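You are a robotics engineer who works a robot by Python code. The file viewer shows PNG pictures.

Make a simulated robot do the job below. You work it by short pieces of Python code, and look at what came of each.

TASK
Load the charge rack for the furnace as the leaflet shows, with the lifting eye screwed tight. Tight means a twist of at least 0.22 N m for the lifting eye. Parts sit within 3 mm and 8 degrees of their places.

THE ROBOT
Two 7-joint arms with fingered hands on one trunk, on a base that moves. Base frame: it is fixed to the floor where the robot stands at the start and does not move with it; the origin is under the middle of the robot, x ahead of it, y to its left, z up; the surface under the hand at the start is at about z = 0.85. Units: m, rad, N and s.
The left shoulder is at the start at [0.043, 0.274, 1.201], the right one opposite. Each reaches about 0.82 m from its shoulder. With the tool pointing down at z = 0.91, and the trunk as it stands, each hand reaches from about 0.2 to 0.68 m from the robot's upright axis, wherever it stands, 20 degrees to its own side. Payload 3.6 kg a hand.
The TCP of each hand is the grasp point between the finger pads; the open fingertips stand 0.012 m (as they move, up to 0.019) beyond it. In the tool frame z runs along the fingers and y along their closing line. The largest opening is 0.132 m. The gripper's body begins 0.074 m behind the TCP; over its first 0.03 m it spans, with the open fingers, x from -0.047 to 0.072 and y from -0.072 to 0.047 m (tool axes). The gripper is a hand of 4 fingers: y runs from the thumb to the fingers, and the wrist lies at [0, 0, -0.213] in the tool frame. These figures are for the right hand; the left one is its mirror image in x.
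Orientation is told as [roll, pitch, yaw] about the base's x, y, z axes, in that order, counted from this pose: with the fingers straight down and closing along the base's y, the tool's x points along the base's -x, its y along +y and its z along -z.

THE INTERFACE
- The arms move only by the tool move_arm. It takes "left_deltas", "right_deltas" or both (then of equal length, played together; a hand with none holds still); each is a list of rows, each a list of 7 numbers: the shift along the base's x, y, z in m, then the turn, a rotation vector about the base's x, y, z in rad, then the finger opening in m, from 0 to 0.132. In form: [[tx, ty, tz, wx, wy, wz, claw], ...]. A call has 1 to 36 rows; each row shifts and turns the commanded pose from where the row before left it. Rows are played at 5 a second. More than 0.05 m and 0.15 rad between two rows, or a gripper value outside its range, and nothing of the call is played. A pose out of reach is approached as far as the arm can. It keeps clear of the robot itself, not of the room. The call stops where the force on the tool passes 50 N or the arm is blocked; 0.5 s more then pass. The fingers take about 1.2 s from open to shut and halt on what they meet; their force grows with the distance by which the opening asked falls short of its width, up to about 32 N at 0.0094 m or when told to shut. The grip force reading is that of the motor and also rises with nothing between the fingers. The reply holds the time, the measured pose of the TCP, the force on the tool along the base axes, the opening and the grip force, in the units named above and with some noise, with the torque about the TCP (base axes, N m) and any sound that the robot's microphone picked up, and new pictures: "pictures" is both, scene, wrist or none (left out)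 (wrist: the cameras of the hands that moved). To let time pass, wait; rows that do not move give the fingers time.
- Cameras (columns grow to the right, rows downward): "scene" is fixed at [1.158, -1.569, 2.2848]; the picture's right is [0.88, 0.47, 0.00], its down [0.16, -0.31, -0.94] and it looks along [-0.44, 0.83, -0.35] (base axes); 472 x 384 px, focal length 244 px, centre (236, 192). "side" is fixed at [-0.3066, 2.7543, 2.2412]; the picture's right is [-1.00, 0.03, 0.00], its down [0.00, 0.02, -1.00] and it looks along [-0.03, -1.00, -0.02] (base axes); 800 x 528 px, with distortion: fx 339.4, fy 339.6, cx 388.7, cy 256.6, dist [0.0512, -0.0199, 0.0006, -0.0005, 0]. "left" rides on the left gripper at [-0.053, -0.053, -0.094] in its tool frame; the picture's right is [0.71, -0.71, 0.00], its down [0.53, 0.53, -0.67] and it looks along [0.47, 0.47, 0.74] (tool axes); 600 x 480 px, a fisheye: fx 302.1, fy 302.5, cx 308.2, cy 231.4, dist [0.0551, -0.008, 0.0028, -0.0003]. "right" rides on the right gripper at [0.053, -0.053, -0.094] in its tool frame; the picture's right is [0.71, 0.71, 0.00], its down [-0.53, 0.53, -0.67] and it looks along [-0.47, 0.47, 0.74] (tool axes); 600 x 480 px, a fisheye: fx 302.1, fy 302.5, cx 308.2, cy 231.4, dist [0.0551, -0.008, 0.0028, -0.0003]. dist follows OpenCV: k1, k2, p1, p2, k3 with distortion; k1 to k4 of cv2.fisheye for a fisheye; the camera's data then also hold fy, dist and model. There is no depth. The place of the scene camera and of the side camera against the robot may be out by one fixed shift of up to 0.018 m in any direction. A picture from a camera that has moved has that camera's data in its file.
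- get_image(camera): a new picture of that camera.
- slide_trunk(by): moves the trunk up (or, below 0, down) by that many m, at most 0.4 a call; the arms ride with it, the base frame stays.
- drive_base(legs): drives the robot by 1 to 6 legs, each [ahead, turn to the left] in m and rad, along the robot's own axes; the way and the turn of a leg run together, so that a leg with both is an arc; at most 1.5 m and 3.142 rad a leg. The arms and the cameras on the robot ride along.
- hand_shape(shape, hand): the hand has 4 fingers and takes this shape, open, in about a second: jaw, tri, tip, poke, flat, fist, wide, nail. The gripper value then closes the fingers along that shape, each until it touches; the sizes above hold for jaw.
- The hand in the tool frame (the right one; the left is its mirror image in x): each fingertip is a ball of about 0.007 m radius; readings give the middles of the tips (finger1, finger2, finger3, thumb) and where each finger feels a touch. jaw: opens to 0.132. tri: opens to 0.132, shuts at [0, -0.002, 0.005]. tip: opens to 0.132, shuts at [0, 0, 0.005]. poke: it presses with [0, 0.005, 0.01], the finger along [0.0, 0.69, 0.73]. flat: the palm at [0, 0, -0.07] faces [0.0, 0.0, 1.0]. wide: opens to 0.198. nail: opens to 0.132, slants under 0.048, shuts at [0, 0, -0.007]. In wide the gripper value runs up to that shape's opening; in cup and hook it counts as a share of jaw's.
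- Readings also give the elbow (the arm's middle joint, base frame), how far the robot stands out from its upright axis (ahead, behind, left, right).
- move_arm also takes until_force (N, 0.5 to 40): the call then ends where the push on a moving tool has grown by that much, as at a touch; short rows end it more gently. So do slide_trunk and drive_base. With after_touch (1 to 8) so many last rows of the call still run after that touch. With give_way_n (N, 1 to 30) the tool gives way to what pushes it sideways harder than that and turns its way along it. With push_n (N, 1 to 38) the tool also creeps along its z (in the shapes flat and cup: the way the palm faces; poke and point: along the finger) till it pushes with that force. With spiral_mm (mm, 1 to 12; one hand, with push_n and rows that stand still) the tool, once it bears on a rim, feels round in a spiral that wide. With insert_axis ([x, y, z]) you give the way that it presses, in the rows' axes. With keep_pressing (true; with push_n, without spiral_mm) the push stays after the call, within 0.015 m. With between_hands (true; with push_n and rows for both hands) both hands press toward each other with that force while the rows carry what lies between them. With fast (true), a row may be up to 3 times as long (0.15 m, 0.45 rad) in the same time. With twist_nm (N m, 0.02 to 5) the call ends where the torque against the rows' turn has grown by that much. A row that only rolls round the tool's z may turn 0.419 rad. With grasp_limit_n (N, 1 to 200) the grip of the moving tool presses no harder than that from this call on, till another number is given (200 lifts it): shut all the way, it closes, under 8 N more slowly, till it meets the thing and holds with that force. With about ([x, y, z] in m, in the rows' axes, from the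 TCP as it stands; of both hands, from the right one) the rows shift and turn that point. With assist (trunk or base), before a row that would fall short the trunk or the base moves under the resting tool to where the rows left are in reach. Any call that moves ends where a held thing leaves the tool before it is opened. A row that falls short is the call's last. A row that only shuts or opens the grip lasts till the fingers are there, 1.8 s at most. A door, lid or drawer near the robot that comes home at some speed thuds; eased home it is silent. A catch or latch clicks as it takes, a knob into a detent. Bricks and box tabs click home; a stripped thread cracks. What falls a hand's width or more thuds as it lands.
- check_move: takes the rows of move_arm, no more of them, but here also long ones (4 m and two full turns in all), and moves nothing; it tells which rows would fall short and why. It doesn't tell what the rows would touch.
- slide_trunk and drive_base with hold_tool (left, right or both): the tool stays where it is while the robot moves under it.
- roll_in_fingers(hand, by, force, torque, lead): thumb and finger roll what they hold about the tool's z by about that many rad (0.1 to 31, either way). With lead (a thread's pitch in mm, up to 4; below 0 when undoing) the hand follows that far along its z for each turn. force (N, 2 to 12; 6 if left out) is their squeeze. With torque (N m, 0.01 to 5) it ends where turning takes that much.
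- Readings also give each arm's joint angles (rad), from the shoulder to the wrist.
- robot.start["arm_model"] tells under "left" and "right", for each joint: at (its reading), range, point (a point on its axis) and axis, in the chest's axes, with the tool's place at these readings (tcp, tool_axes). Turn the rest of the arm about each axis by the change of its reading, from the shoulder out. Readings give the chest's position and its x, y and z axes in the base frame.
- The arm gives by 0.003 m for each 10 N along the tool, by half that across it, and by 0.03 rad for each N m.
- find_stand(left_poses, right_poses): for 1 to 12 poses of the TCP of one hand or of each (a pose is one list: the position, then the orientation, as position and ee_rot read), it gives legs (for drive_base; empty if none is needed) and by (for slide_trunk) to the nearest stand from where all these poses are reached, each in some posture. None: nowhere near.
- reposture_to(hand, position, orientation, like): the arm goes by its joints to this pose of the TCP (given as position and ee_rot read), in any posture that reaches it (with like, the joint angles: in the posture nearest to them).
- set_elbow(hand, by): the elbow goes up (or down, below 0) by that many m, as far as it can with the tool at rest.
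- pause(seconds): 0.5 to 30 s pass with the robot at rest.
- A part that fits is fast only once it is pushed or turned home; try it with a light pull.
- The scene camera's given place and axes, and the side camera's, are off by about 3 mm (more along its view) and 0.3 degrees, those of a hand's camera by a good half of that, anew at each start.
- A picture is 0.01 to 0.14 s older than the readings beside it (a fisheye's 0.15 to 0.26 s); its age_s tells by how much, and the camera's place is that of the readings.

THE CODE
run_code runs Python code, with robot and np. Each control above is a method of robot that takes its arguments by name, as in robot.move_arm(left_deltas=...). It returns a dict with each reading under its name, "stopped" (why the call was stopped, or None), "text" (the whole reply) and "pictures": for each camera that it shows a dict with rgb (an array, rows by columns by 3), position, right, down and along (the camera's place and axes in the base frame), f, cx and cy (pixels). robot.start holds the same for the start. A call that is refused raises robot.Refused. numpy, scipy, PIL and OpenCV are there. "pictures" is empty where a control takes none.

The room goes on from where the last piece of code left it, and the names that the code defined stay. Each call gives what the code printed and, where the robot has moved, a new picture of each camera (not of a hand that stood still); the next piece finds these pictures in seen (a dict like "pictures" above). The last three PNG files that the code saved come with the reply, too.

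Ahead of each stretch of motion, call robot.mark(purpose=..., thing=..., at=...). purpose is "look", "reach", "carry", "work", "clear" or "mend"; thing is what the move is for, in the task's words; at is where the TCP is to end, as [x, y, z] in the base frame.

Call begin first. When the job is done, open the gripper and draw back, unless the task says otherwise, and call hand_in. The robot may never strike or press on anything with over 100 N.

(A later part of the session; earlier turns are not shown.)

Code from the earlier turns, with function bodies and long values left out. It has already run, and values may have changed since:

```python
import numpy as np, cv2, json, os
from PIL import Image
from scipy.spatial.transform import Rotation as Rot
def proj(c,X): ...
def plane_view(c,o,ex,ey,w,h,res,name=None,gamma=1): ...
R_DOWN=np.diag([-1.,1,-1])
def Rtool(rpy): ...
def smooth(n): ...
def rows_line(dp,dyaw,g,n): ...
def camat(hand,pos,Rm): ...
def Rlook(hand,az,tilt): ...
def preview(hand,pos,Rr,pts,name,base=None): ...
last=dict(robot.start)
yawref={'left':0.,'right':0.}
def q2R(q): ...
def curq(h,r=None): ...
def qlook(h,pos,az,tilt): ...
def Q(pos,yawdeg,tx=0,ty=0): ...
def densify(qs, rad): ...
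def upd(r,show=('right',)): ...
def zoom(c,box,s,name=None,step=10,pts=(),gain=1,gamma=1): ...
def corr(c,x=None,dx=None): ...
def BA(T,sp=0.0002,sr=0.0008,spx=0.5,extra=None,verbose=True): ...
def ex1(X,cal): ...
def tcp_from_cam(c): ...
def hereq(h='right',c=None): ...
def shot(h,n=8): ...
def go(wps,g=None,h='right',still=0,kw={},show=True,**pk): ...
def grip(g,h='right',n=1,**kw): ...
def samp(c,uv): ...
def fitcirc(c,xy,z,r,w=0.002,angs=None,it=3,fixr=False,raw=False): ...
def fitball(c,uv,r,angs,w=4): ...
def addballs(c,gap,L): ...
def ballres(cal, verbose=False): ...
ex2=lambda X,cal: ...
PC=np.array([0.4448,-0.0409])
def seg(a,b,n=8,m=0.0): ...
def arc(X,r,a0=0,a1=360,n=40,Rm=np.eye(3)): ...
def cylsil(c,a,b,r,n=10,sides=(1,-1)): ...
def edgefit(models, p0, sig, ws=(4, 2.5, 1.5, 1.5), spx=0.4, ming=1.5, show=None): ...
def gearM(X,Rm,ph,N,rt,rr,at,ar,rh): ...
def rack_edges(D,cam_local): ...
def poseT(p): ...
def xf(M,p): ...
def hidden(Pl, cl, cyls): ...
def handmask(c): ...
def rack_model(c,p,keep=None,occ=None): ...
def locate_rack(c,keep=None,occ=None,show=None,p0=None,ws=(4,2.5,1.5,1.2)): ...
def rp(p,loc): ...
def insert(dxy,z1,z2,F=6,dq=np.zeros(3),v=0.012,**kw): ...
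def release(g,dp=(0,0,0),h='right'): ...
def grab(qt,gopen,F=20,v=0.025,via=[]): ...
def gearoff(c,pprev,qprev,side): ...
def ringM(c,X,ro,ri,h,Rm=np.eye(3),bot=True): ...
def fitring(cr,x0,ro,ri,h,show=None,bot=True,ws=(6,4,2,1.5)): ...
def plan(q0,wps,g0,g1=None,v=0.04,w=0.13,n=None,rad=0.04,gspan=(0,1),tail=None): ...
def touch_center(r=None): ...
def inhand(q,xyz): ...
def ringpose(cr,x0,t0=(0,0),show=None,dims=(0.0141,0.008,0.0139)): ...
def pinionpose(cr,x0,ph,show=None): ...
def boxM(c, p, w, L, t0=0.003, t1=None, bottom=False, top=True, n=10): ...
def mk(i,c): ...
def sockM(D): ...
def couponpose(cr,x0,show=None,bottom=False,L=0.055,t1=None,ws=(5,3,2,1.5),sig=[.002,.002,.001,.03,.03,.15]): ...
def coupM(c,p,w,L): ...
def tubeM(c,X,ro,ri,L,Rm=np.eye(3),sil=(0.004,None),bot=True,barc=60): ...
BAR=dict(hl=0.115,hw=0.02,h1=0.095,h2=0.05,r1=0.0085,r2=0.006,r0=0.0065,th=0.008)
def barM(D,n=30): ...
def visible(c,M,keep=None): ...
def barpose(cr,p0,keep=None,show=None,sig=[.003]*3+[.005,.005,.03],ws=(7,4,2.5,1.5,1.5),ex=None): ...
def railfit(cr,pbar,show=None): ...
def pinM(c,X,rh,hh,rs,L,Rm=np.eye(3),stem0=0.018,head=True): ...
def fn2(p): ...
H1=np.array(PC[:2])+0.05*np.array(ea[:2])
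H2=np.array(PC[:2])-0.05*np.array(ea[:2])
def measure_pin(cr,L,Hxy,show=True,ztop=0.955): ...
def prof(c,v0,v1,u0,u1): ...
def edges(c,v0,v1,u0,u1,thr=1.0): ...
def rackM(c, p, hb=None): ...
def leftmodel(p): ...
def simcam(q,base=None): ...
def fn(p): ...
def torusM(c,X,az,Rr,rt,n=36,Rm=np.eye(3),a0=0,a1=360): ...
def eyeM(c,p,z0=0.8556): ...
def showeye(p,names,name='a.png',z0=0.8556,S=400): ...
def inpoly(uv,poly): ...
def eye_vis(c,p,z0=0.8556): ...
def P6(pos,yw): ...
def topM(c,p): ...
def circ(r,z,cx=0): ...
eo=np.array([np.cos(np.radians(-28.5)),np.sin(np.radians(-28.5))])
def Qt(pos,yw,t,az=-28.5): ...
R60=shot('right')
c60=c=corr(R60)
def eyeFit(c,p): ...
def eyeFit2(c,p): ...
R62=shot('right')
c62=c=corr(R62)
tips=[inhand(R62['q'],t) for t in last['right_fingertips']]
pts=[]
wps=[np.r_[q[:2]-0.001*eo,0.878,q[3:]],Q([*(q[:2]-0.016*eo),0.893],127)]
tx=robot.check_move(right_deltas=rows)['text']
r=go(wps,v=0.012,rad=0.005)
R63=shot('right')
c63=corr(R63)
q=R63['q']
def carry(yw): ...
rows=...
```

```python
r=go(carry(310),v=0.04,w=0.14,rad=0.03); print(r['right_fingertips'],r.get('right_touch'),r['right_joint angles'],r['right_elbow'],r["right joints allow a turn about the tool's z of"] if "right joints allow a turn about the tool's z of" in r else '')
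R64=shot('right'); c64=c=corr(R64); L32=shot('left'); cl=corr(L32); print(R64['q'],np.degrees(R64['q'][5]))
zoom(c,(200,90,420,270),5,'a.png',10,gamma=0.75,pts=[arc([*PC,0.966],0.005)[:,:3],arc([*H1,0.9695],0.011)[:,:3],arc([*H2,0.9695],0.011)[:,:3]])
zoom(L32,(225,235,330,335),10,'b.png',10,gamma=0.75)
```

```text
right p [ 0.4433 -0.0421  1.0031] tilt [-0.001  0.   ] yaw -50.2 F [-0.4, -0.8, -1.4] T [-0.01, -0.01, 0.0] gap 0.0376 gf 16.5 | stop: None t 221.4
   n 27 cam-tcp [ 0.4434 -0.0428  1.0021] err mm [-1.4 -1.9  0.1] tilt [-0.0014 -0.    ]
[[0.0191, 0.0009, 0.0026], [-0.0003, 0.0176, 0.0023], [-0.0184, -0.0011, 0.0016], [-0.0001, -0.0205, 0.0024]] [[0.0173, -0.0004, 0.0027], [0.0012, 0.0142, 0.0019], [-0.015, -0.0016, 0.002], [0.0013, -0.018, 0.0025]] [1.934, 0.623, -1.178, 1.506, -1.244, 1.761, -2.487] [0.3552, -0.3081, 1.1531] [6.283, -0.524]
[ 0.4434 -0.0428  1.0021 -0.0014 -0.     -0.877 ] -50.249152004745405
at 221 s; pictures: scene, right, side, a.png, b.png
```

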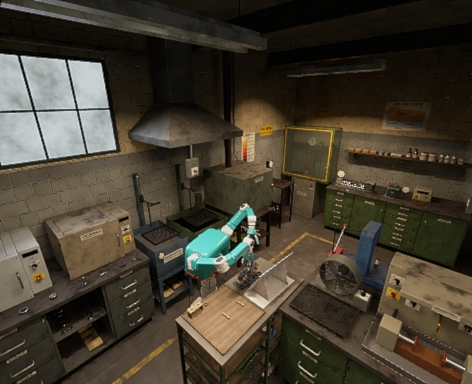

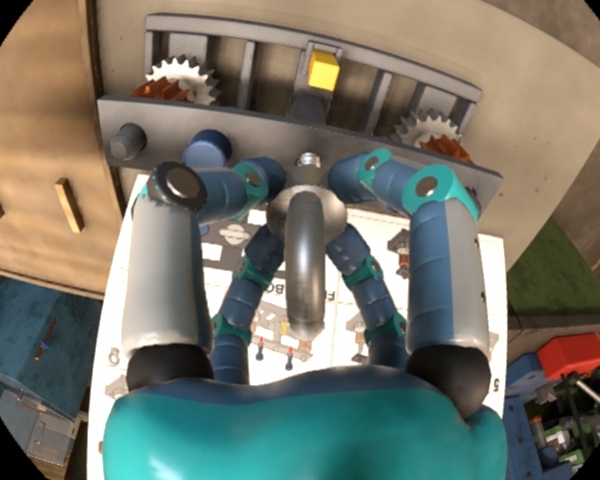

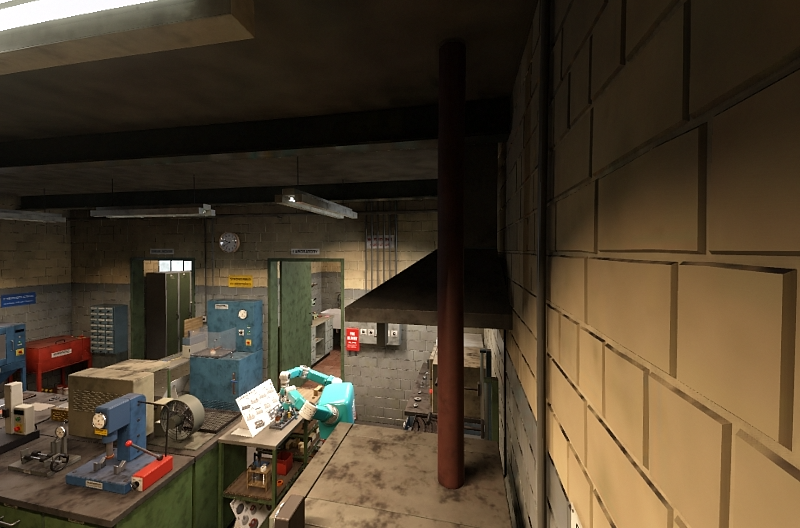

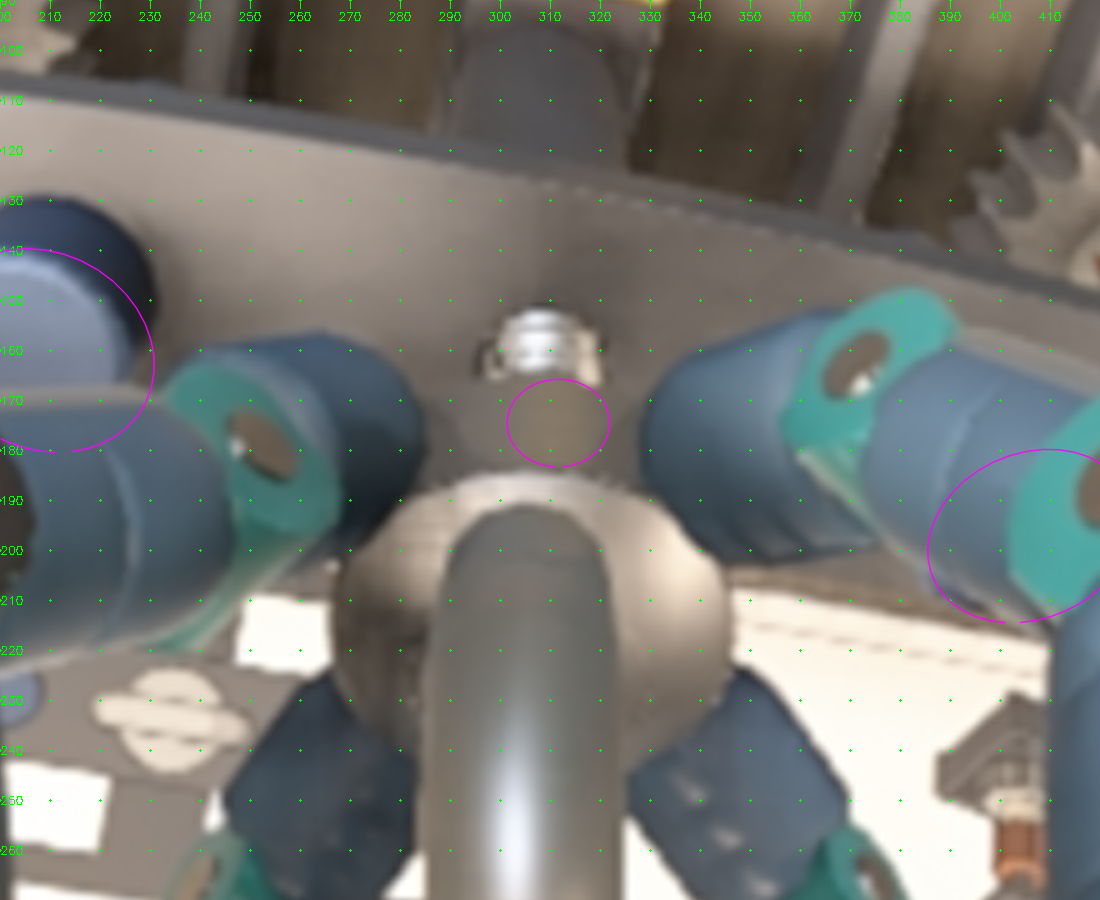

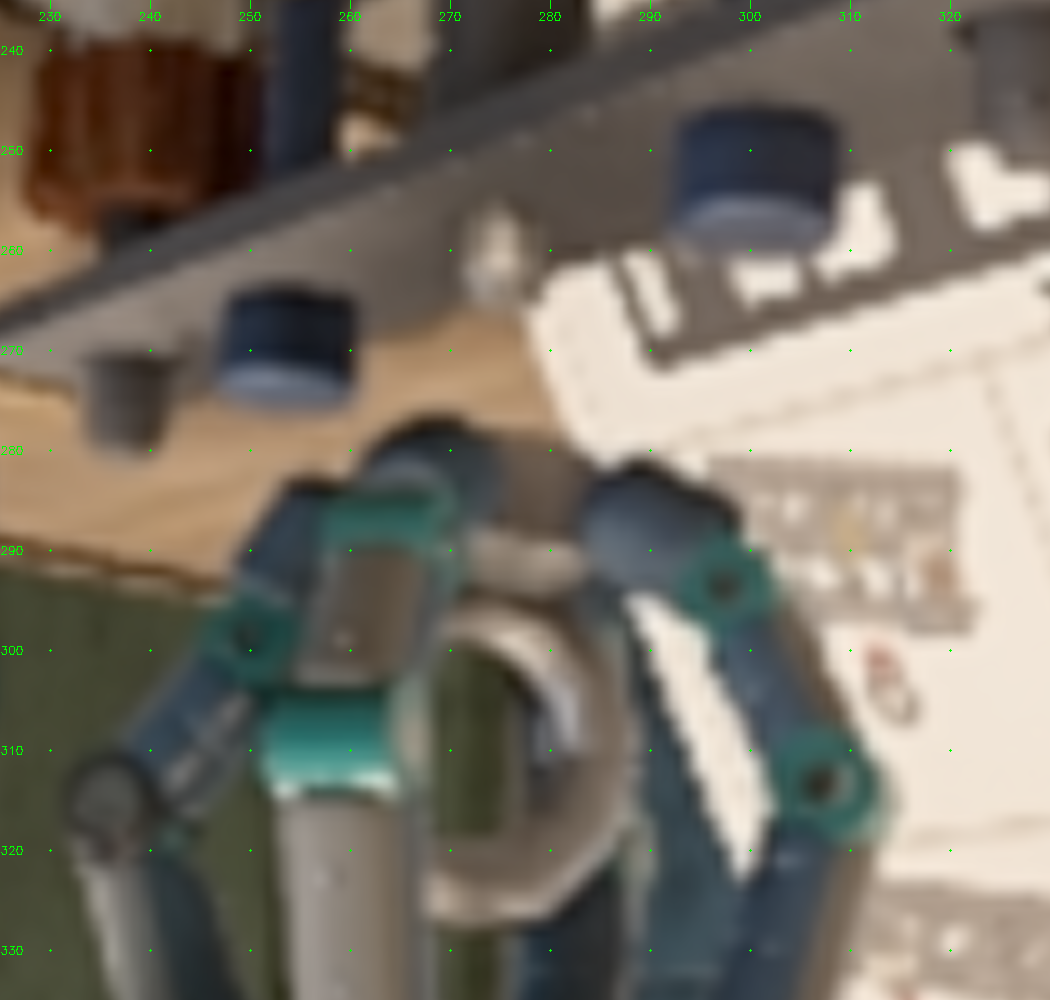

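```python
yawref['right']+=2*np.pi; R64['q'][5]+=2*np.pi
c=c64; q=R64['q']
az0=q[5]+np.radians(-7.6-126.8)
def eyeFit3(c,p,parts='all'):
    x,y,z0,az,tx,ty=p; rc,hc,zc,Rr,rt=0.016,0.0145,0.039,0.019,0.0054
    Rm=Rot.from_rotvec([tx,ty,0]).as_matrix(); X=np.array([x,y,z0]); v=np.asarray(c['position'])-X; a=np.degrees(np.arctan2(v[1],v[0])); w_=Rm[:,2]
    u=Rm@np.array([np.cos(az),np.sin(az),0])
    T=torusM(c,X+zc*w_,az,Rr,rt,n=14,a0=-10,a1=130,Rm=Rm)
    C=X+zc*w_; w=C-np.asarray(c['position']); D=np.linalg.norm(w); w/=D; s=np.cross(u,w_); n=np.cross(w,s); n/=np.linalg.norm(n); R=Rr+rt; k=R/D
    ends=np.array([np.r_[C+R*(-k*w+sg*np.sqrt(1-k*k)*n),s] for sg in(1,-1)]*3)
    return np.vstack([T,ends,arc(X+hc*w_,rc,a-140,a+140,40,Rm),arc(X,rc,a-30,a+30,10,Rm)])
for cc,qq,nm in((c60,R60['q'],None),(c63,R63['q'],'c.png'),(c64,R64['q'],'a.png')):
    Rt=q2R(qq).as_matrix()@R_DOWN
    b0=qq[:3]+Rt@([-0.0024,0.0009,0.020] if cc is c60 else [0.0,0.0,0.0155])
    pf,sd,rms=edgefit([(cc,lambda p:eyeFit3(cc,p))],[*b0,qq[5]+np.radians(-7.6-126.8),0,0],[.002,.002,.002,.03,.015,.015],ws=(3,2,1.5,1.5),ming=0.6,show=[nm])
    print(np.round(pf,4),np.round(sd*1e3,2),'%.2f'%rms,'base in tool',np.round((pf[:3]-qq[:3])@Rt*1e3,1))
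PEh=pf.copy()
def rackR(p):
    t,Rm=poseT(p); T=lambda v:t+Rm@np.array(v,float); hl,hw=BAR['hl'],BAR['hw']
    X=T([-0.05,0,0]); v=c['position']-X; a=np.degrees(np.arctan2(v[1],v[0]))
    X2=T([0,0,0]); v=c['position']-X2; a2=np.degrees(np.arctan2(v[1],v[0]))
    return np.vstack([xf(seg([-hl+0.004,hw,0],[hl-0.004,hw,0],40),p),xf(seg([-hl+0.004,hw,-0.007],[hl-0.004,hw,-0.007],30),p),xf(seg([-hl,-hw,0],[-hl,hw,0],10,0.1),p),xf(seg([hl,0,0],[hl,hw,0],5,0.1),p),
      xf(seg([-hl+0.003,-hw,0],[-0.09,-hw,0],5),p),arc(X,0.011,a-70,a+70,12),arc(T([-0.05,0,0.0136]),0.011,a-50,a+70,10),
      arc(T([0,0,0.0005]),0.0058,a2-70,a2+70,10),cylsil(c,T([0,0,-0.06]),T([0,0,-0.045]),0.0114,5),cylsil(c,T([-0.095,0,0.002]),T([-0.095,0,0.011]),0.0072,4)])
pr_,sd,rms=edgefit([(c,rackR)],[*PC,0.9555,0,0,np.radians(72.2)],[.003,.003,.002,.006,.006,.01],ws=(5,3,2,1.5,1.5),show=['b.png'])
print('bar',np.round(pr_,4),np.degrees(pr_[5]),np.round(sd*1e3,2),rms)
print('stud - eye base (mm)',np.round((pr_[:3]-PEh[:3])*1e3,1))
```

```text
[ 0.5903 -0.5658  0.855  -0.1274  0.001   0.0117] [0.11 0.08 0.14 3.31 1.55 4.41] 0.29 base in tool [-2.3  0.9 20.1]
[ 0.5759 -0.5556  0.8758 -0.1201  0.001   0.0027] [0.11 0.09 0.13 3.08 1.64 3.03] 0.28 base in tool [ 0.  -0.2 15.3]
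[ 0.4432 -0.0433  0.9872  3.0677 -0.0008 -0.0079] [0.11 0.07 0.12 4.84 1.66 2.61] 0.32 base in tool [-0.2 -0.4 14.9]
bar [ 0.444  -0.0419  0.9556 -0.0026  0.0038  1.2631] 72.37110965360321 [0.06 0.13 0.11 1.88 3.91 0.89] 0.1287252069537924
stud - eye base (mm) [  0.9   1.4 -31.6]
at 221 s; pictures: c.png, a.png, b.png
```

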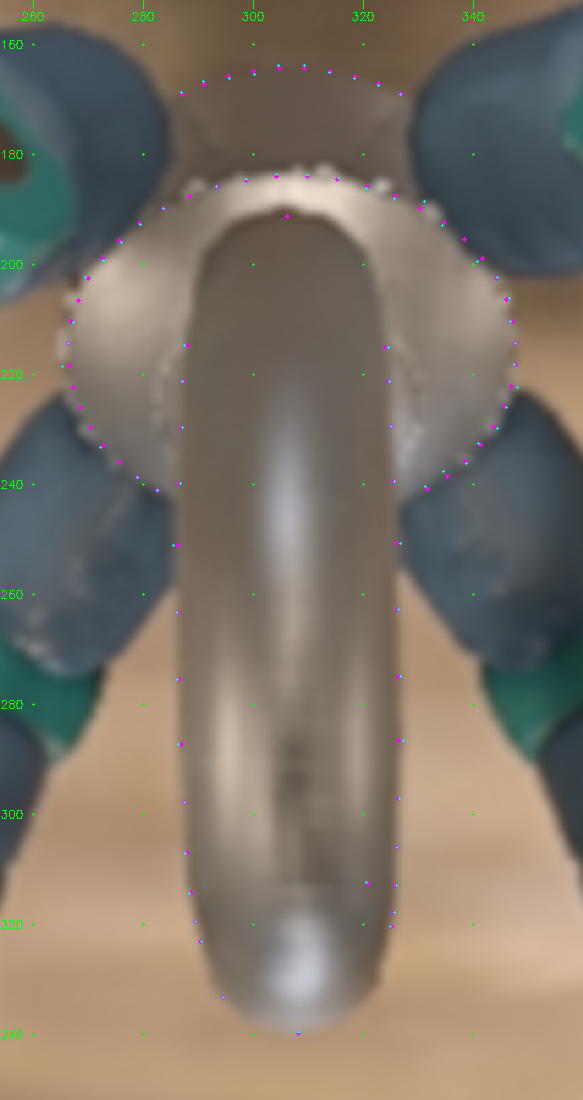

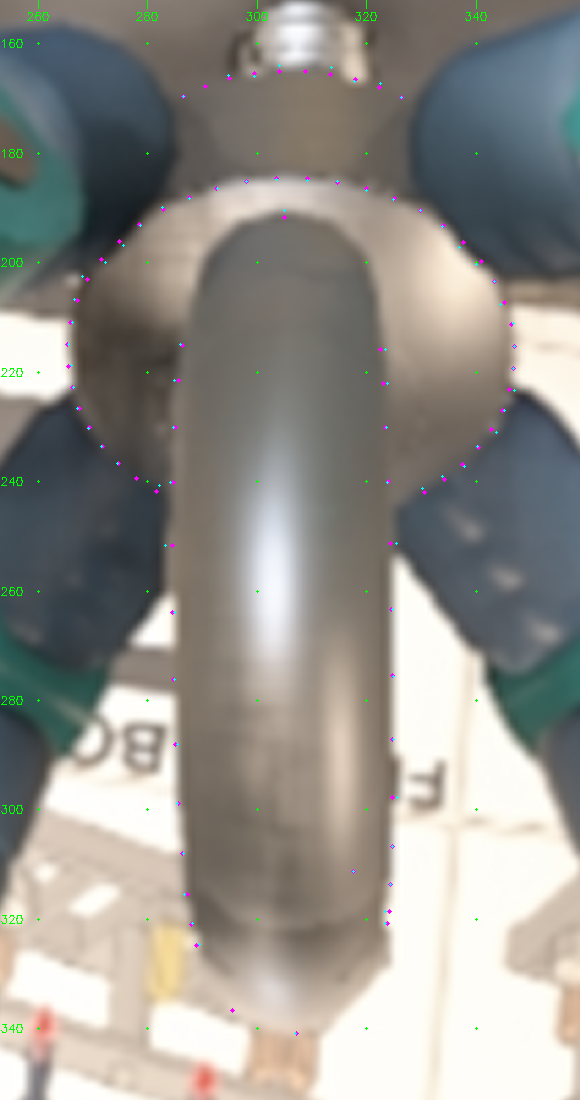

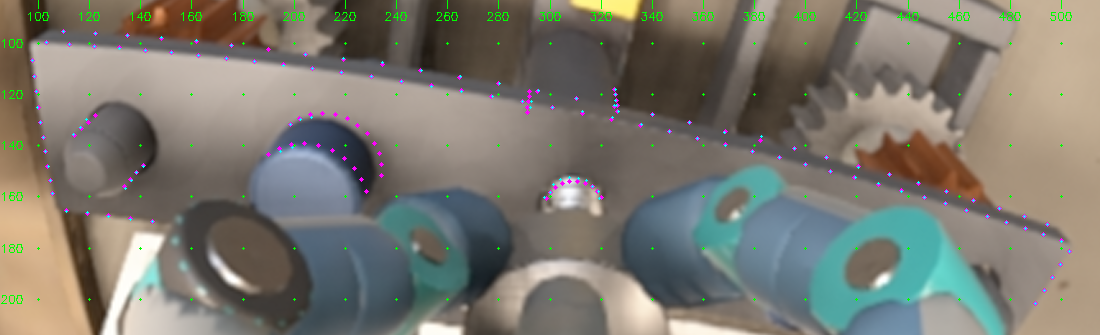

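```python
def ringL(p):
    x,y,z0,az,tx,ty=PEh; Rm=Rot.from_rotvec([tx,ty,0]).as_matrix(); X=np.array([x,y,z0])+p[:3]
    M=torusM(cl,X+0.039*Rm[:,2],az,0.019,0.0054,n=36,Rm=Rm); v=cl['position']-X; a=np.degrees(np.arctan2(v[1],v[0]))
    return np.vstack([M,arc(X,0.016,a-80,a+80,20),arc(X+[0,0,0.0145],0.016,a-80,a+80,20)])
uv=proj(cl,ringL(np.zeros(3))[:,:3]); ok=(uv[:,0]>272.5)&(uv[:,1]>298); ok[72:]=(uv[72:,0]>274)&(uv[72:,0]<282)
pl,sd,rms=edgefit([(cl,lambda p:ringL(p)[ok])],[0,0,0],[.002,.002,.002],ws=(3,2,1.5,1.5),show=['a.png'])
print('eye shift in left cam',pl*1e3,sd*1e3,rms)
pp,sd,rms=edgefit([(cl,leftmodel)],[*pr_[:3],0,0,pr_[5],0.0114,0.0071],[.002,.002,.002,.004,.006,.002,.0003,.0003],ws=(3,2,1.5,1.5))
print('bar shift in left cam',(pp[:3]-pr_[:3])*1e3,rms)
E_=PEh[:3]+pl
print('u stud',proj(cl,pp[:3]+[0,0,0.010]),'u eye axis at stud top',proj(cl,[E_[0],E_[1],0.9656]))
for v in(258,261,264): print(v,edges(cl,v-0.5,v+0.5,266,284,3))
v=cl['position']-E_; lat=np.array([-v[1],v[0]]); lat/=np.linalg.norm(lat); print('lateral az',np.degrees(np.arctan2(lat[1],lat[0])),'left says',(pp[:2]-E_[:2])@lat*1e3,'right says',(pr_[:2]-PEh[:2])@lat*1e3)
zoom(cl,(255,250,300,335),13,'b.png',10,gamma=0.75,pts=[ringL(pl)[:36,:3],ringL(pl)[36:72,:3],ringL(pl)[72:92,:3],arc(pp[:3]+[0,0,0.010],0.005)[:,:3]])
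```

```text
eye shift in left cam [ 2.1289 -7.8442 -0.818 ] [1.021  2.3126 0.5505] 0.2755277817078179
bar shift in left cam [-0.6474  0.0611 -0.1594] 0.11727059585016063
u stud [275.2074 263.9469] u eye axis at stud top [274.0312 266.1186]
258 [(268.8, 8.1), (271.9, 27.1), (273.5, 39.7), (276.6, 55.0), (279.5, 9.0)]
261 [(268.4, 4.6), (271.7, 48.0), (273.2, 45.1), (276.6, 60.6), (281.2, 17.1), (283.1, 14.4)]
264 [(268.3, 3.2), (271.9, 42.3), (274.7, 13.1), (276.7, 21.8), (279.5, 94.0)]
lateral az -159.4779655534101 left says -1.471090618512821 right says -1.2997648689727743
at 221 s; pictures: a.png, b.png
```

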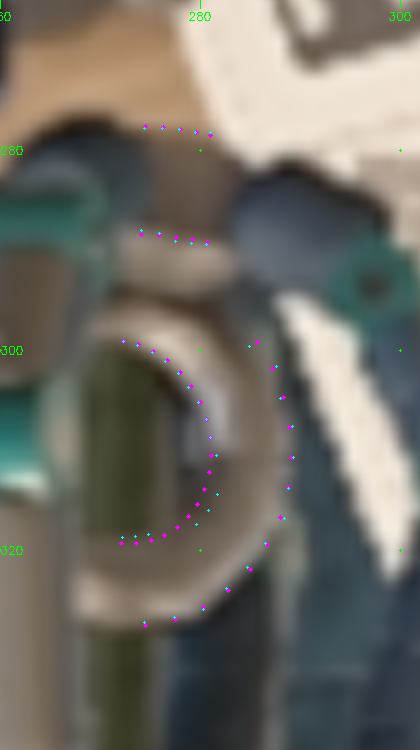

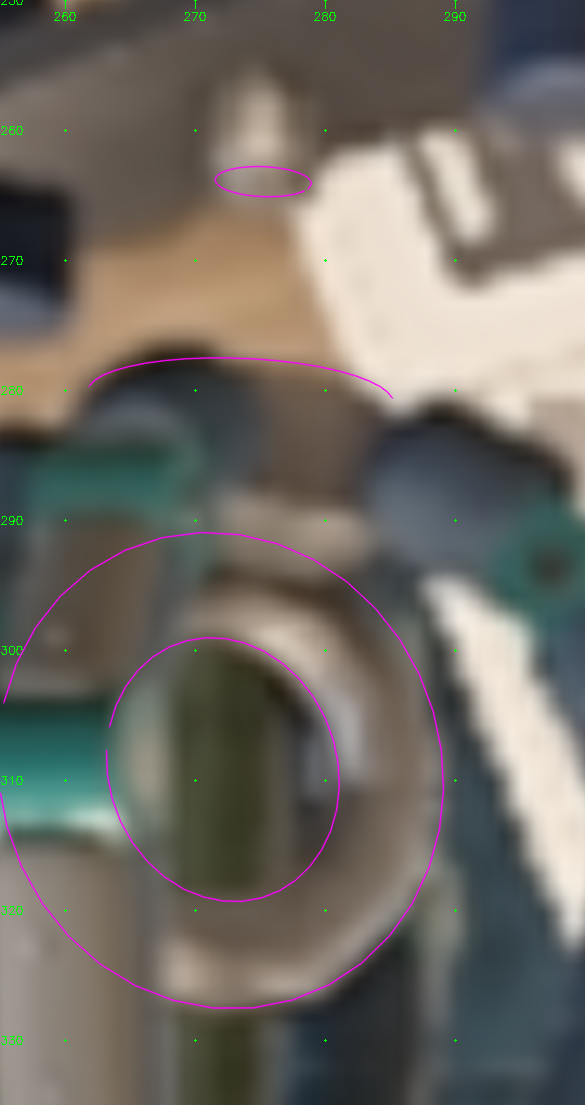

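```python
q=hereq(); a=q.copy(); a[:2]+=[0.0009,0.0014]; a[2]-=0.008; a[3:5]=[0,0.004]; b=a.copy(); b[2]=q[2]-0.017
r=go([a,b],v=0.008,rad=0.003,kw=dict(until_force=4))
def measure_eye(show=True):
    global c,cl,PEh,pr_
    R=shot('right'); c=corr(R); qq=R['q']; Rt=q2R(qq).as_matrix()@R_DOWN
    b0=qq[:3]+Rt@EH[:3]
    PEh,sd,rms=edgefit([(c,lambda p:eyeFit3(c,p))],[*b0,qq[5]+EH[3],0,0],[.001,.001,.001,.03,.015,.015],ws=(3,2,1.5,1.5),ming=0.6,show=['a.png' if show else None])
    print('eye',np.round(PEh,4),'%.2f'%rms,'base in tool',np.round((PEh[:3]-qq[:3])@Rt*1e3,1))
    M0=rackR(pr_); uv=proj(c,M0[:,:3]); ok=visible(c,M0)&~inpoly(uv,[(255,160),(285,163),(330,163),(360,160),(360,345),(255,345)])
    ok[40+30+10+5+5:40+30+10+5+5+22]=False
    pr_,sd,rms=edgefit([(c,lambda p:rackR(p)[ok])],pr_,[.002,.002,.002,.004,.004,.005],ws=(5,3,2,1.5,1.5),show=['b.png' if show else None])
    print('bar',np.round(pr_,4),np.degrees(pr_[5]),'%.2f'%rms,'stud - eye base (mm)',np.round((pr_[:3]-PEh[:3])*1e3,1))
    return R
EH=np.array([-0.0002,-0.0004,0.0149,3.0677-R64['q'][5]])
R65=measure_eye(); L33=shot('left')
zoom(L33,(240,240,315,325),12,'c.png',10,gamma=0.75)
```

```text
right p [ 0.4455 -0.041   0.9863] tilt [-0.001  0.   ] yaw 309.8 F [-0.4, -0.2, -2.1] T [0.01, 0.02, 0.0] gap 0.0376 gf 15.9 | stop: None t 222.9
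   n 5 cam-tcp [ 0.4449 -0.0406  0.9849] err mm [ 0.6  0.8 -0.2] tilt [-0.0006 -0.0023]
eye [ 0.4446 -0.041   0.97    3.0679 -0.0019  0.0015] 0.27 base in tool [-0.1 -0.5 14.9]
bar [ 0.4452 -0.0405  0.9543 -0.0001  0.0002  1.2672] 72.60428428181928 0.14 stud - eye base (mm) [  0.6   0.6 -15.7]
at 223 s; pictures: scene, right, side, a.png, b.png, c.png
```

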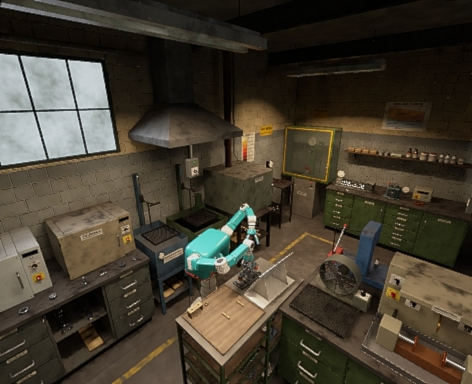

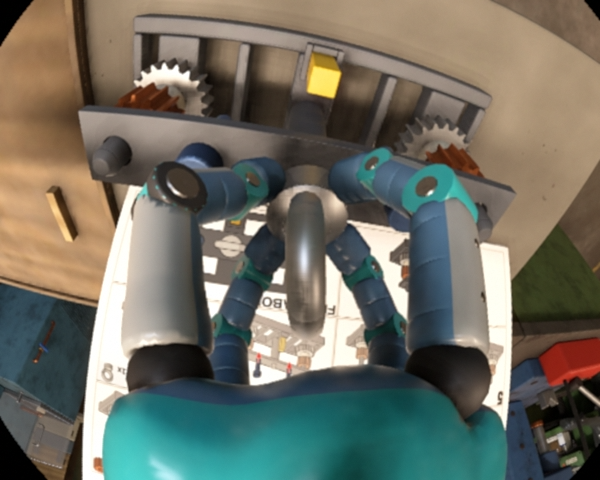

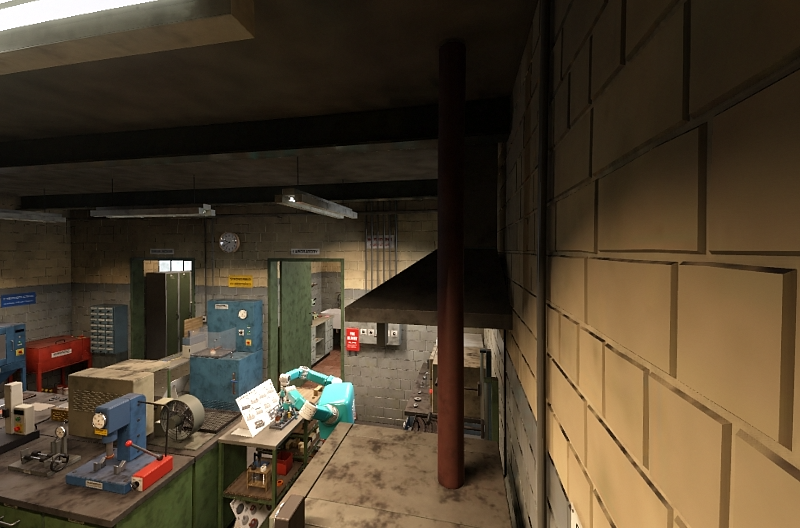

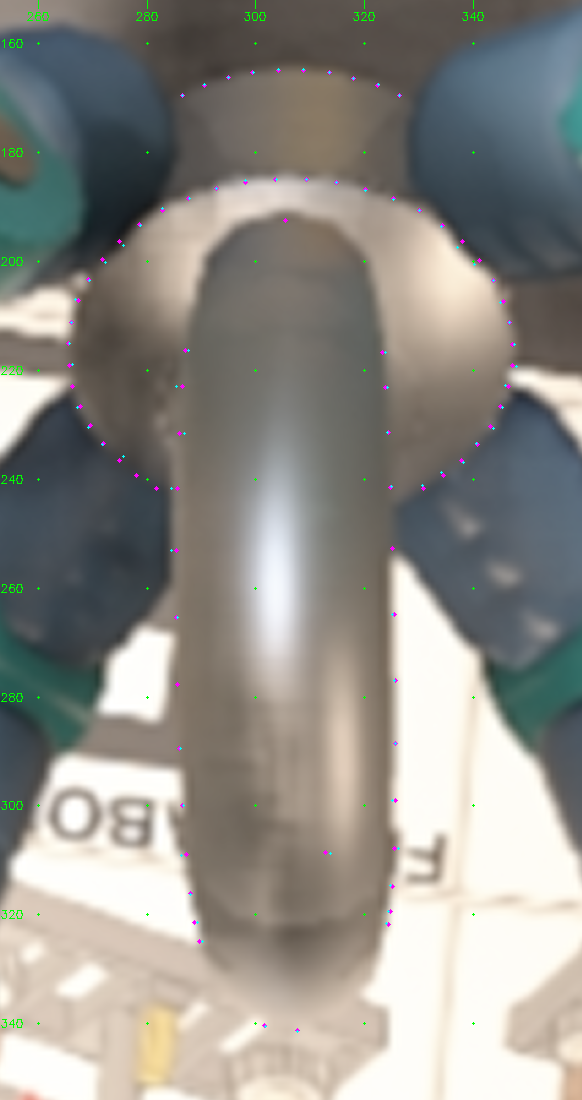

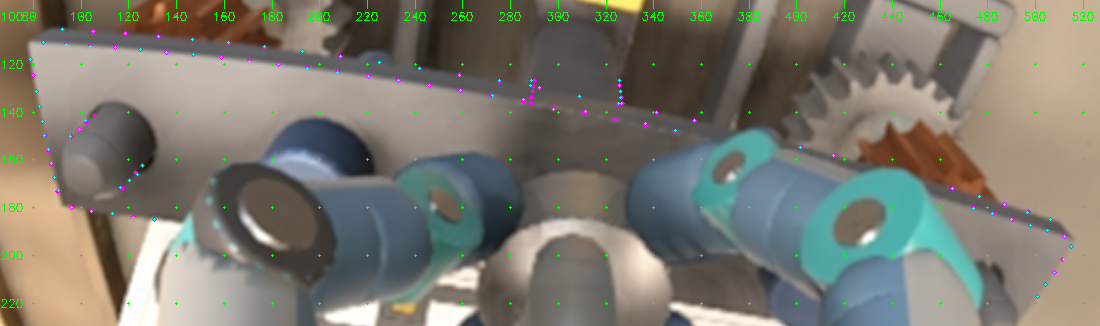

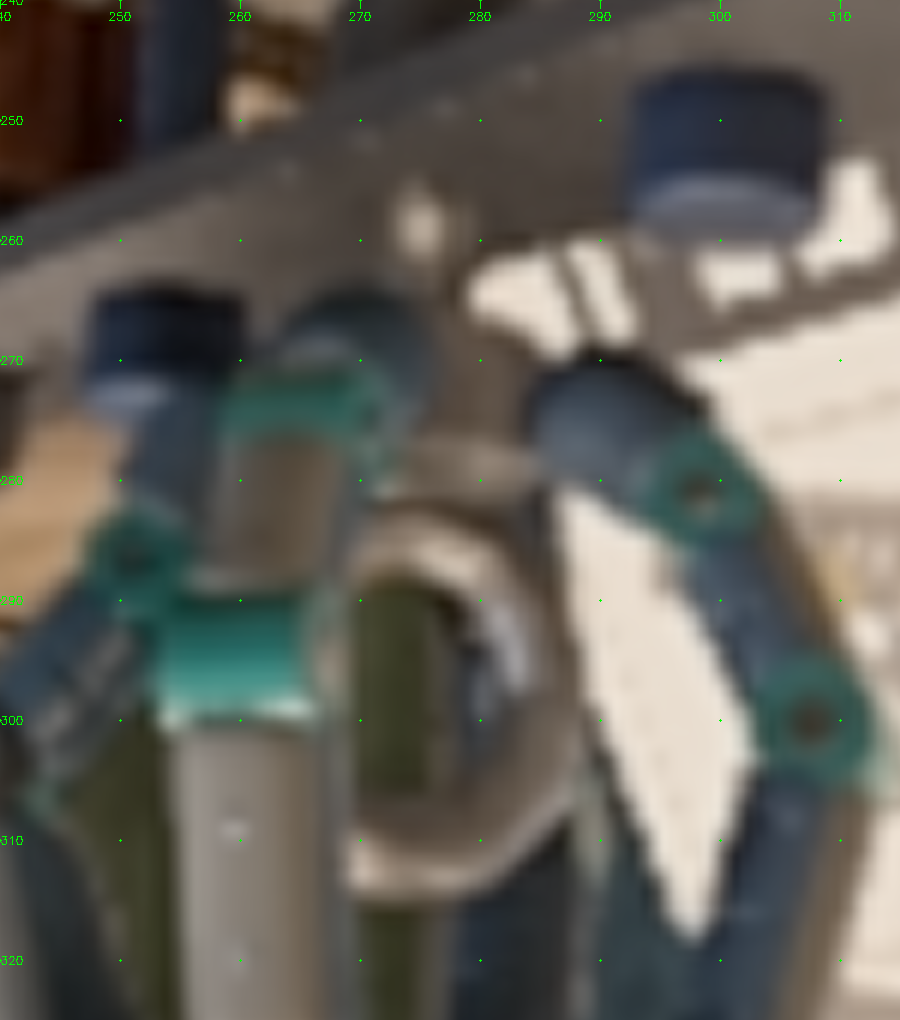

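```python
rows=[[0.0001,0.0004,-0.002,0,0,0,0]]+[[0,0,-0.0012,0,0,0,0]]*8
r=upd(robot.move_arm(right_deltas=rows,until_force=3.5)); print(r['text'])
R66=measure_eye(False); L34=shot('left'); print(R66['q'])
zoom(L34,(240,240,315,325),12,'c.png',10,gamma=0.75)
```

```text
right p [ 0.4456 -0.0411  0.9771] tilt [-0.001  0.   ] yaw 309.8 F [1.8, -0.7, -0.4] T [-0.03, 0.03, 0.0] gap 0.0376 gf 16.4 | stop: stopped in row 9 (right hand): the force on the tool changed by as much as was asked; the commanded pose now lies on the row's line, as far along as the tool got t 225.3
clock: 225.3
left_position: [0.3513, 0.2308, 1.0381]
left_ee_rot: [0.299, 0.286, 2.875]
left_wrist_force: [-0.1, 0.0, 0.4]
left_torque: [-0.02, -0.03, 0.02]
left_finger_gap: 0.1318
left_grasp_force: 0.0
left_shape: jaw
left_fingertips: [[-0.0727, -0.0005, 0.0048], [-0.0008, 0.0739, 0.0046], [0.0732, -0.0009, 0.0064], [-0.0002, -0.0734, 0.0047]]
left_joint angles: [2.482, 1.646, -1.847, 2.243, -0.888, 1.204, 2.253]
left_elbow: [0.1356, 0.5361, 1.2048]
right_position: [0.4456, -0.0411, 0.9771]
right_ee_rot: [-0.001, -0.001, -0.876]
right_wrist_force: [1.8, -0.7, -0.4]
right_torque: [-0.03, 0.03, 0.0]
right_finger_gap: 0.0376
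right_grasp_force: 16.4
right_shape: jaw
right_fingertips: [[0.0191, 0.0009, 0.0026], [-0.0003, 0.0176, 0.0023], [-0.0184, -0.0011, 0.0016], [-0.0001, -0.0205, 0.0024]]
right_touch: [[0.0165, -0.0003, 0.0023], [0.0012, 0.014, 0.0013], [-0.0149, -0.0009, 0.0015], [0.0009, -0.0182, 0.0021]]
right_joint angles: [1.89, 0.618, -1.197, 1.538, -1.281, 1.723, -2.477]
right_elbow: [0.3584, -0.3095, 1.1391]
right joints allow a turn about the tool's z of: [6.283, -0.524]
trunk travel left (down, up): [-0.3, 0.376]
robot x, y, heading: [0.0006, 0.0012, 0.0]
stands out: [0.494, 0.261, 0.608, 0.372]
chest position: [0.0209, -0.0005, 1.0221]
chest axes: [[0.9953, 0.0, -0.0965], [0.0, 1.0, 0.0001], [0.0965, -0.0001, 0.9953]]
stopped in row 9 (right hand): the force on the tool changed by as much as was asked; the commanded pose now lies on the row's line, as far along as the tool got
eye [ 0.4468 -0.0412  0.9606  3.0653 -0.002  -0.0006] 0.32 base in tool [-0.3 -0.4 14.8]
bar [ 0.4453 -0.0409  0.9547  0.0005 -0.0003  1.2661] 72.53950613571446 0.11 stud - eye base (mm) [-1.5  0.3 -5.9]
[ 0.4469 -0.0406  0.9754 -0.0013 -0.0012  5.4073]
at 225 s; pictures: scene, right, side, c.png
```

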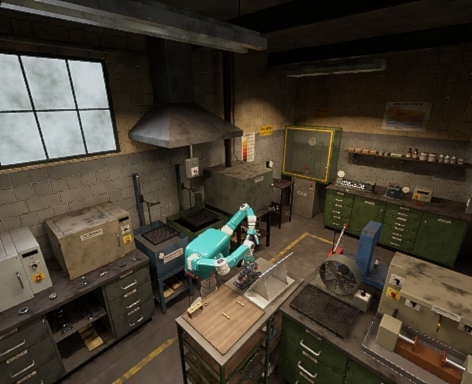

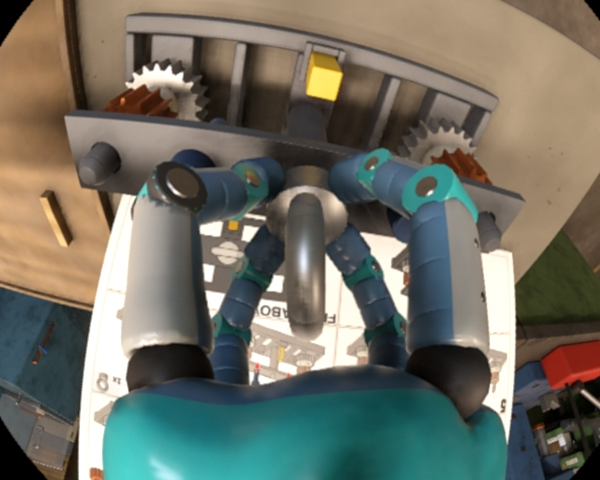

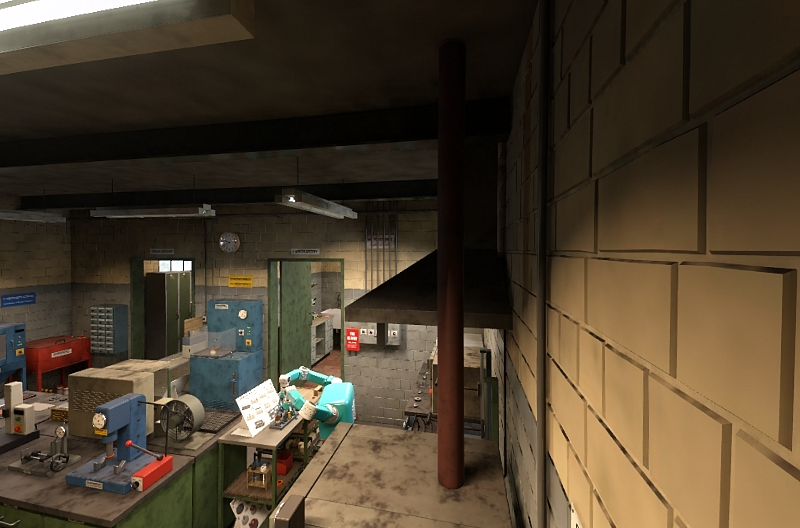

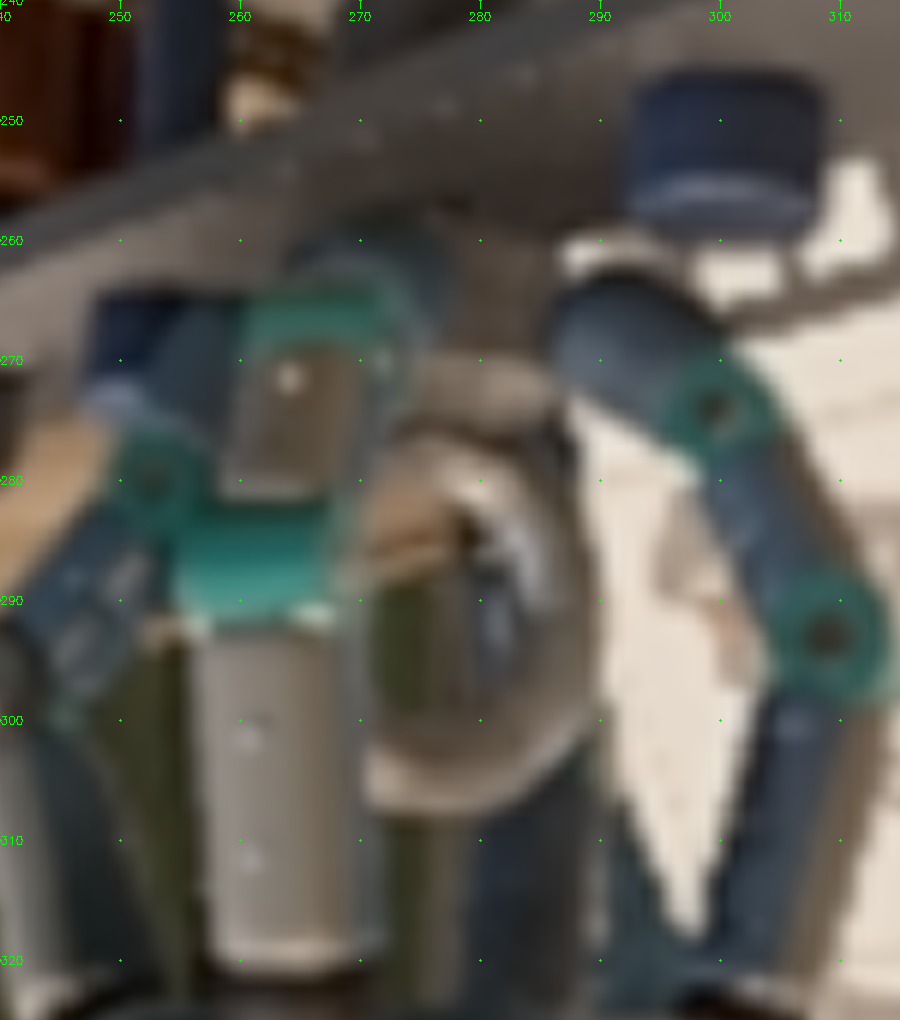

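```python
robot.mark(purpose='work',thing='lifting eye',at=[0.446,-0.041,0.970])
def turn(steps,g=0.0,**kw):
    rows=[[0,0,0,0,0,float(-s),g] for s in steps]
    y0=yawref['right']; j0=last['right_joint angles'][6]
    r=robot.move_arm(right_deltas=rows,**kw)
    yawref['right']=y0-(r['right_joint angles'][6]-j0)
    upd(r); print('   j',r['right_joint angles'],'touch',r.get('right_touch'))
    extra=[l for l in r['text'].split('\n') if not l.startswith(('left','right_','clock','chest','stands','robot x','trunk'))]
    print('  ',extra)
    return r
r=turn([0.06,0.11]+[0.15]*17+[0.1,0.05],push_n=4,twist_nm=0.15)
R67=shot('right'); L35=shot('left'); print(R67['q'])
zoom(L35,(215,200,355,325),8,'c.png',10,gamma=0.75)
```

```text
right p [ 0.4444 -0.0411  0.9762] tilt [-0.003 -0.001] yaw 145.5 F [-2.9, -3.8, 2.7] T [0.01, 0.0, -0.02] gap 0.0373 gf 16.1 | stop: None t 230.0
   j [2.066, 0.665, -1.459, 1.55, -1.105, 1.539, 0.325] touch [[0.0168, -0.0015, 0.0025], [0.0008, 0.0148, 0.0021], [-0.0149, 0.0004, 0.0026], [-0.0005, -0.0171, 0.0027]]
   ["right joints allow a turn about the tool's z of: [3.316, -3.316]"]
[ 0.4422 -0.0429  0.9759 -0.0034  0.0012  2.5402]
at 230 s; pictures: scene, right, side, c.png
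```

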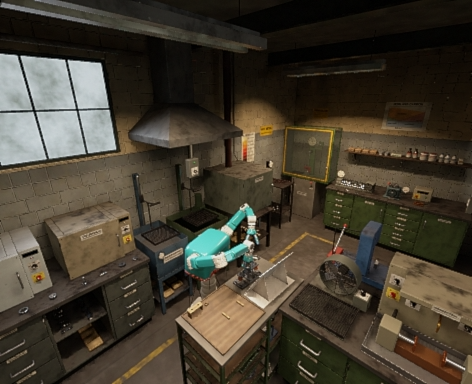

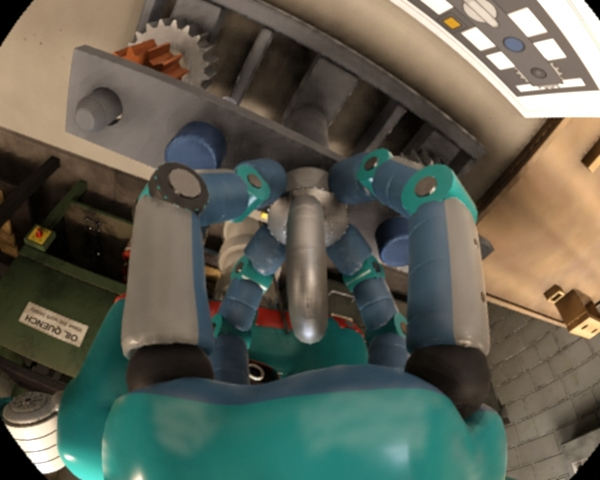

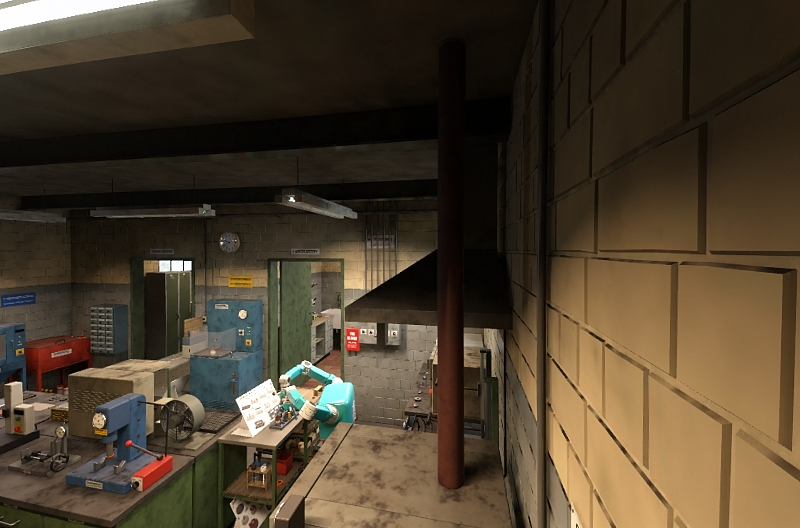

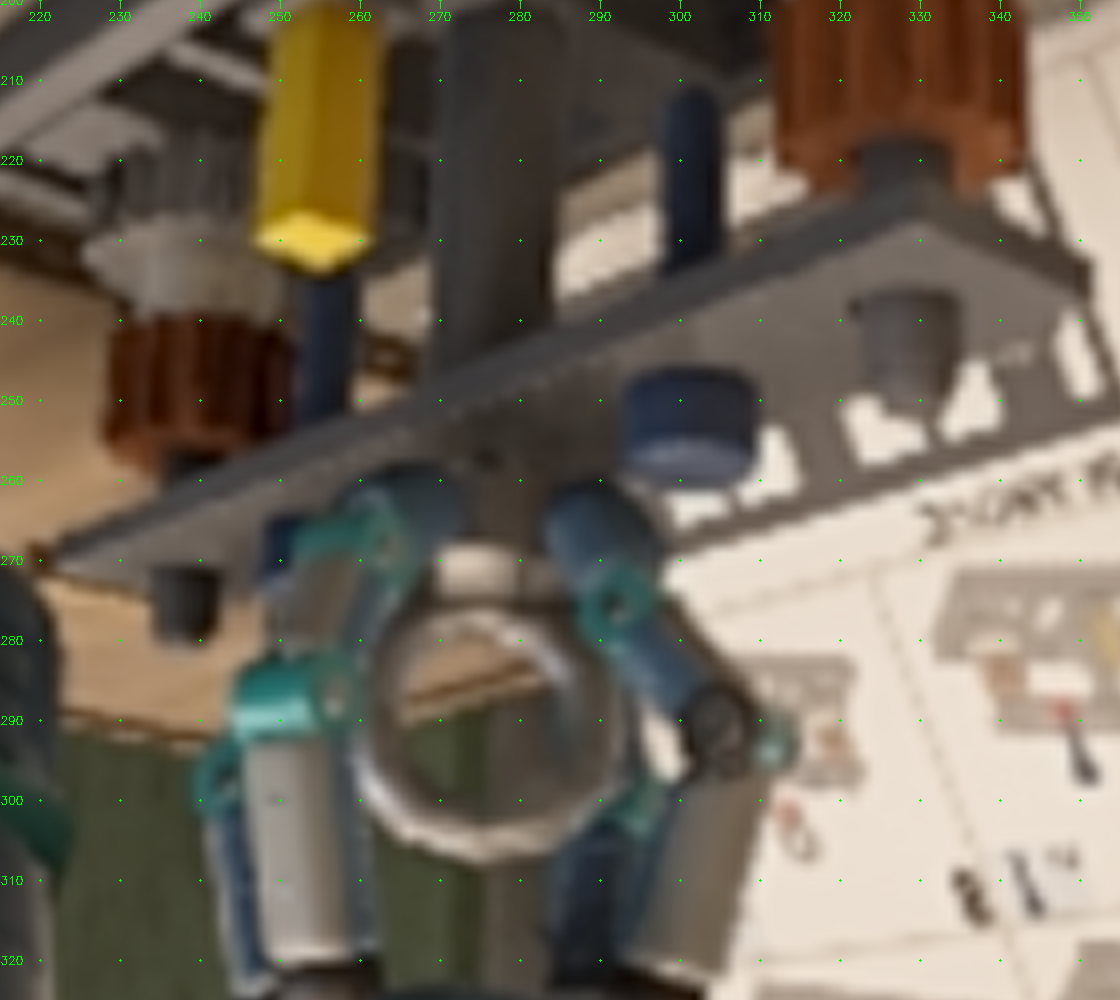

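```python
def rackG(c,p,side):
    t,Rm=poseT(p); T=lambda v:t+Rm@np.array(v,float); hl,hw=BAR['hl'],BAR['hw']
    E=[xf(seg([-hl+0.004,s*hw,0],[hl-0.004,s*hw,0],60),p) for s in(1,-1)]+[xf(seg([s*hl,-hw,0],[s*hl,hw,0],14,0.08),p) for s in(1,-1)]
    if side: E.append(xf(seg([-hl+0.004,side*hw,-0.007],[hl-0.004,side*hw,-0.007],40),p))
    return np.vstack(E)
def occl(c,M,p,eye):
    t,Rm=poseT(p); o=np.asarray(c['position']); ok=np.ones(len(M),bool)
    cyl=[(t+Rm@[s*0.05,0,0],0.0135,0.016) for s in(1,-1)]+[(t+Rm@[s*0.095,0,0],0.0095,0.018) for s in(1,-1)]+[(np.array(eye[:3]),0.019,0.02)]
    for X,r,h in cyl:
        for z in np.linspace(0,h,6):
            k=(X[2]+z-o[2])/(M[:,2]-o[2]); P=o+(M[:,:3]-o)*k[:,None]; ok&=np.hypot(*(P[:,:2]-X[:2]).T)>r
    return ok
HANDPOLY=[[(116,360),(118,205),(145,160),(185,155),(205,166),(240,152),(275,152),(290,172),(325,172),(335,150),(385,143),(395,160),(450,163),(485,215),(495,360)]]
def measure2(R=None,show=('a.png','b.png'),held=True):
    global c,PEh,pr_
    R=R or shot('right'); c=corr(R); qq=R['q']; Rt=q2R(qq).as_matrix()@R_DOWN
    b0=qq[:3]+Rt@EH[:3]
    PEh,sd,rms=edgefit([(c,lambda p:eyeFit3(c,p))],[*b0,qq[5]+EH[3],0,0],[.001,.001,.001,.03,.015,.015],ws=(3,2,1.5,1.5),ming=0.6,show=[show[0]])
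    print('eye',np.round(PEh,4),'%.2f'%rms,'base in tool',np.round((PEh[:3]-qq[:3])@Rt*1e3,1),'az-yaw %.1f'%np.degrees(PEh[3]-qq[5]))
    p0=np.r_[PEh[:2],0.955,0,0,np.radians(72.4)]
    t,Rm=poseT(p0); b=(c['position']-t)@Rm[:,1]; side=np.sign(b) if abs(b)>0.045 else 0
    M0=rackG(c,p0,side); uv=proj(c,M0[:,:3]); ok=(uv[:,0]>4)&(uv[:,0]<595)&(uv[:,1]>4)&(uv[:,1]<350)&~inpoly(uv,HANDPOLY[0])&occl(c,M0,p0,PEh)
    pr_,sd,rms=edgefit([(c,lambda p:rackG(c,p,side)[ok])],p0,[.002,.002,.002,.003,.003,.01],ws=(6,4,2.5,1.5,1.5),show=[show[1]])
    print('bar',np.round(pr_,4),'%.2f'%np.degrees(pr_[5]),'sd',np.round(sd[:3]*1e3,2),'%.2f'%rms,'bar - eye base (mm)',np.round((pr_[:3]-PEh[:3])*1e3,1))
    return R
measure2(R66,(None,'c.png')); measure2(R67);
```

```text
eye [ 0.4468 -0.0412  0.9606  3.0653 -0.002  -0.0006] 0.32 base in tool [-0.3 -0.4 14.8] az-yaw -134.2
bar [ 0.4454 -0.0405  0.9548 -0.0017  0.0028  1.2645] 72.45 sd [0.09 0.35 0.09] 0.10 bar - eye base (mm) [-1.4  0.7 -5.8]
eye [ 0.4418 -0.043   0.9618  0.2286 -0.0017  0.015 ] 0.30 base in tool [-0.2  0.2 14.1] az-yaw -132.4
bar [ 0.4417 -0.0445  0.9565  0.0041 -0.0255  1.2413] 71.12 sd [0.1  0.42 0.15] 0.20 bar - eye base (mm) [-0.2 -1.5 -5.4]
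at 230 s; pictures: c.png, a.png, b.png
```

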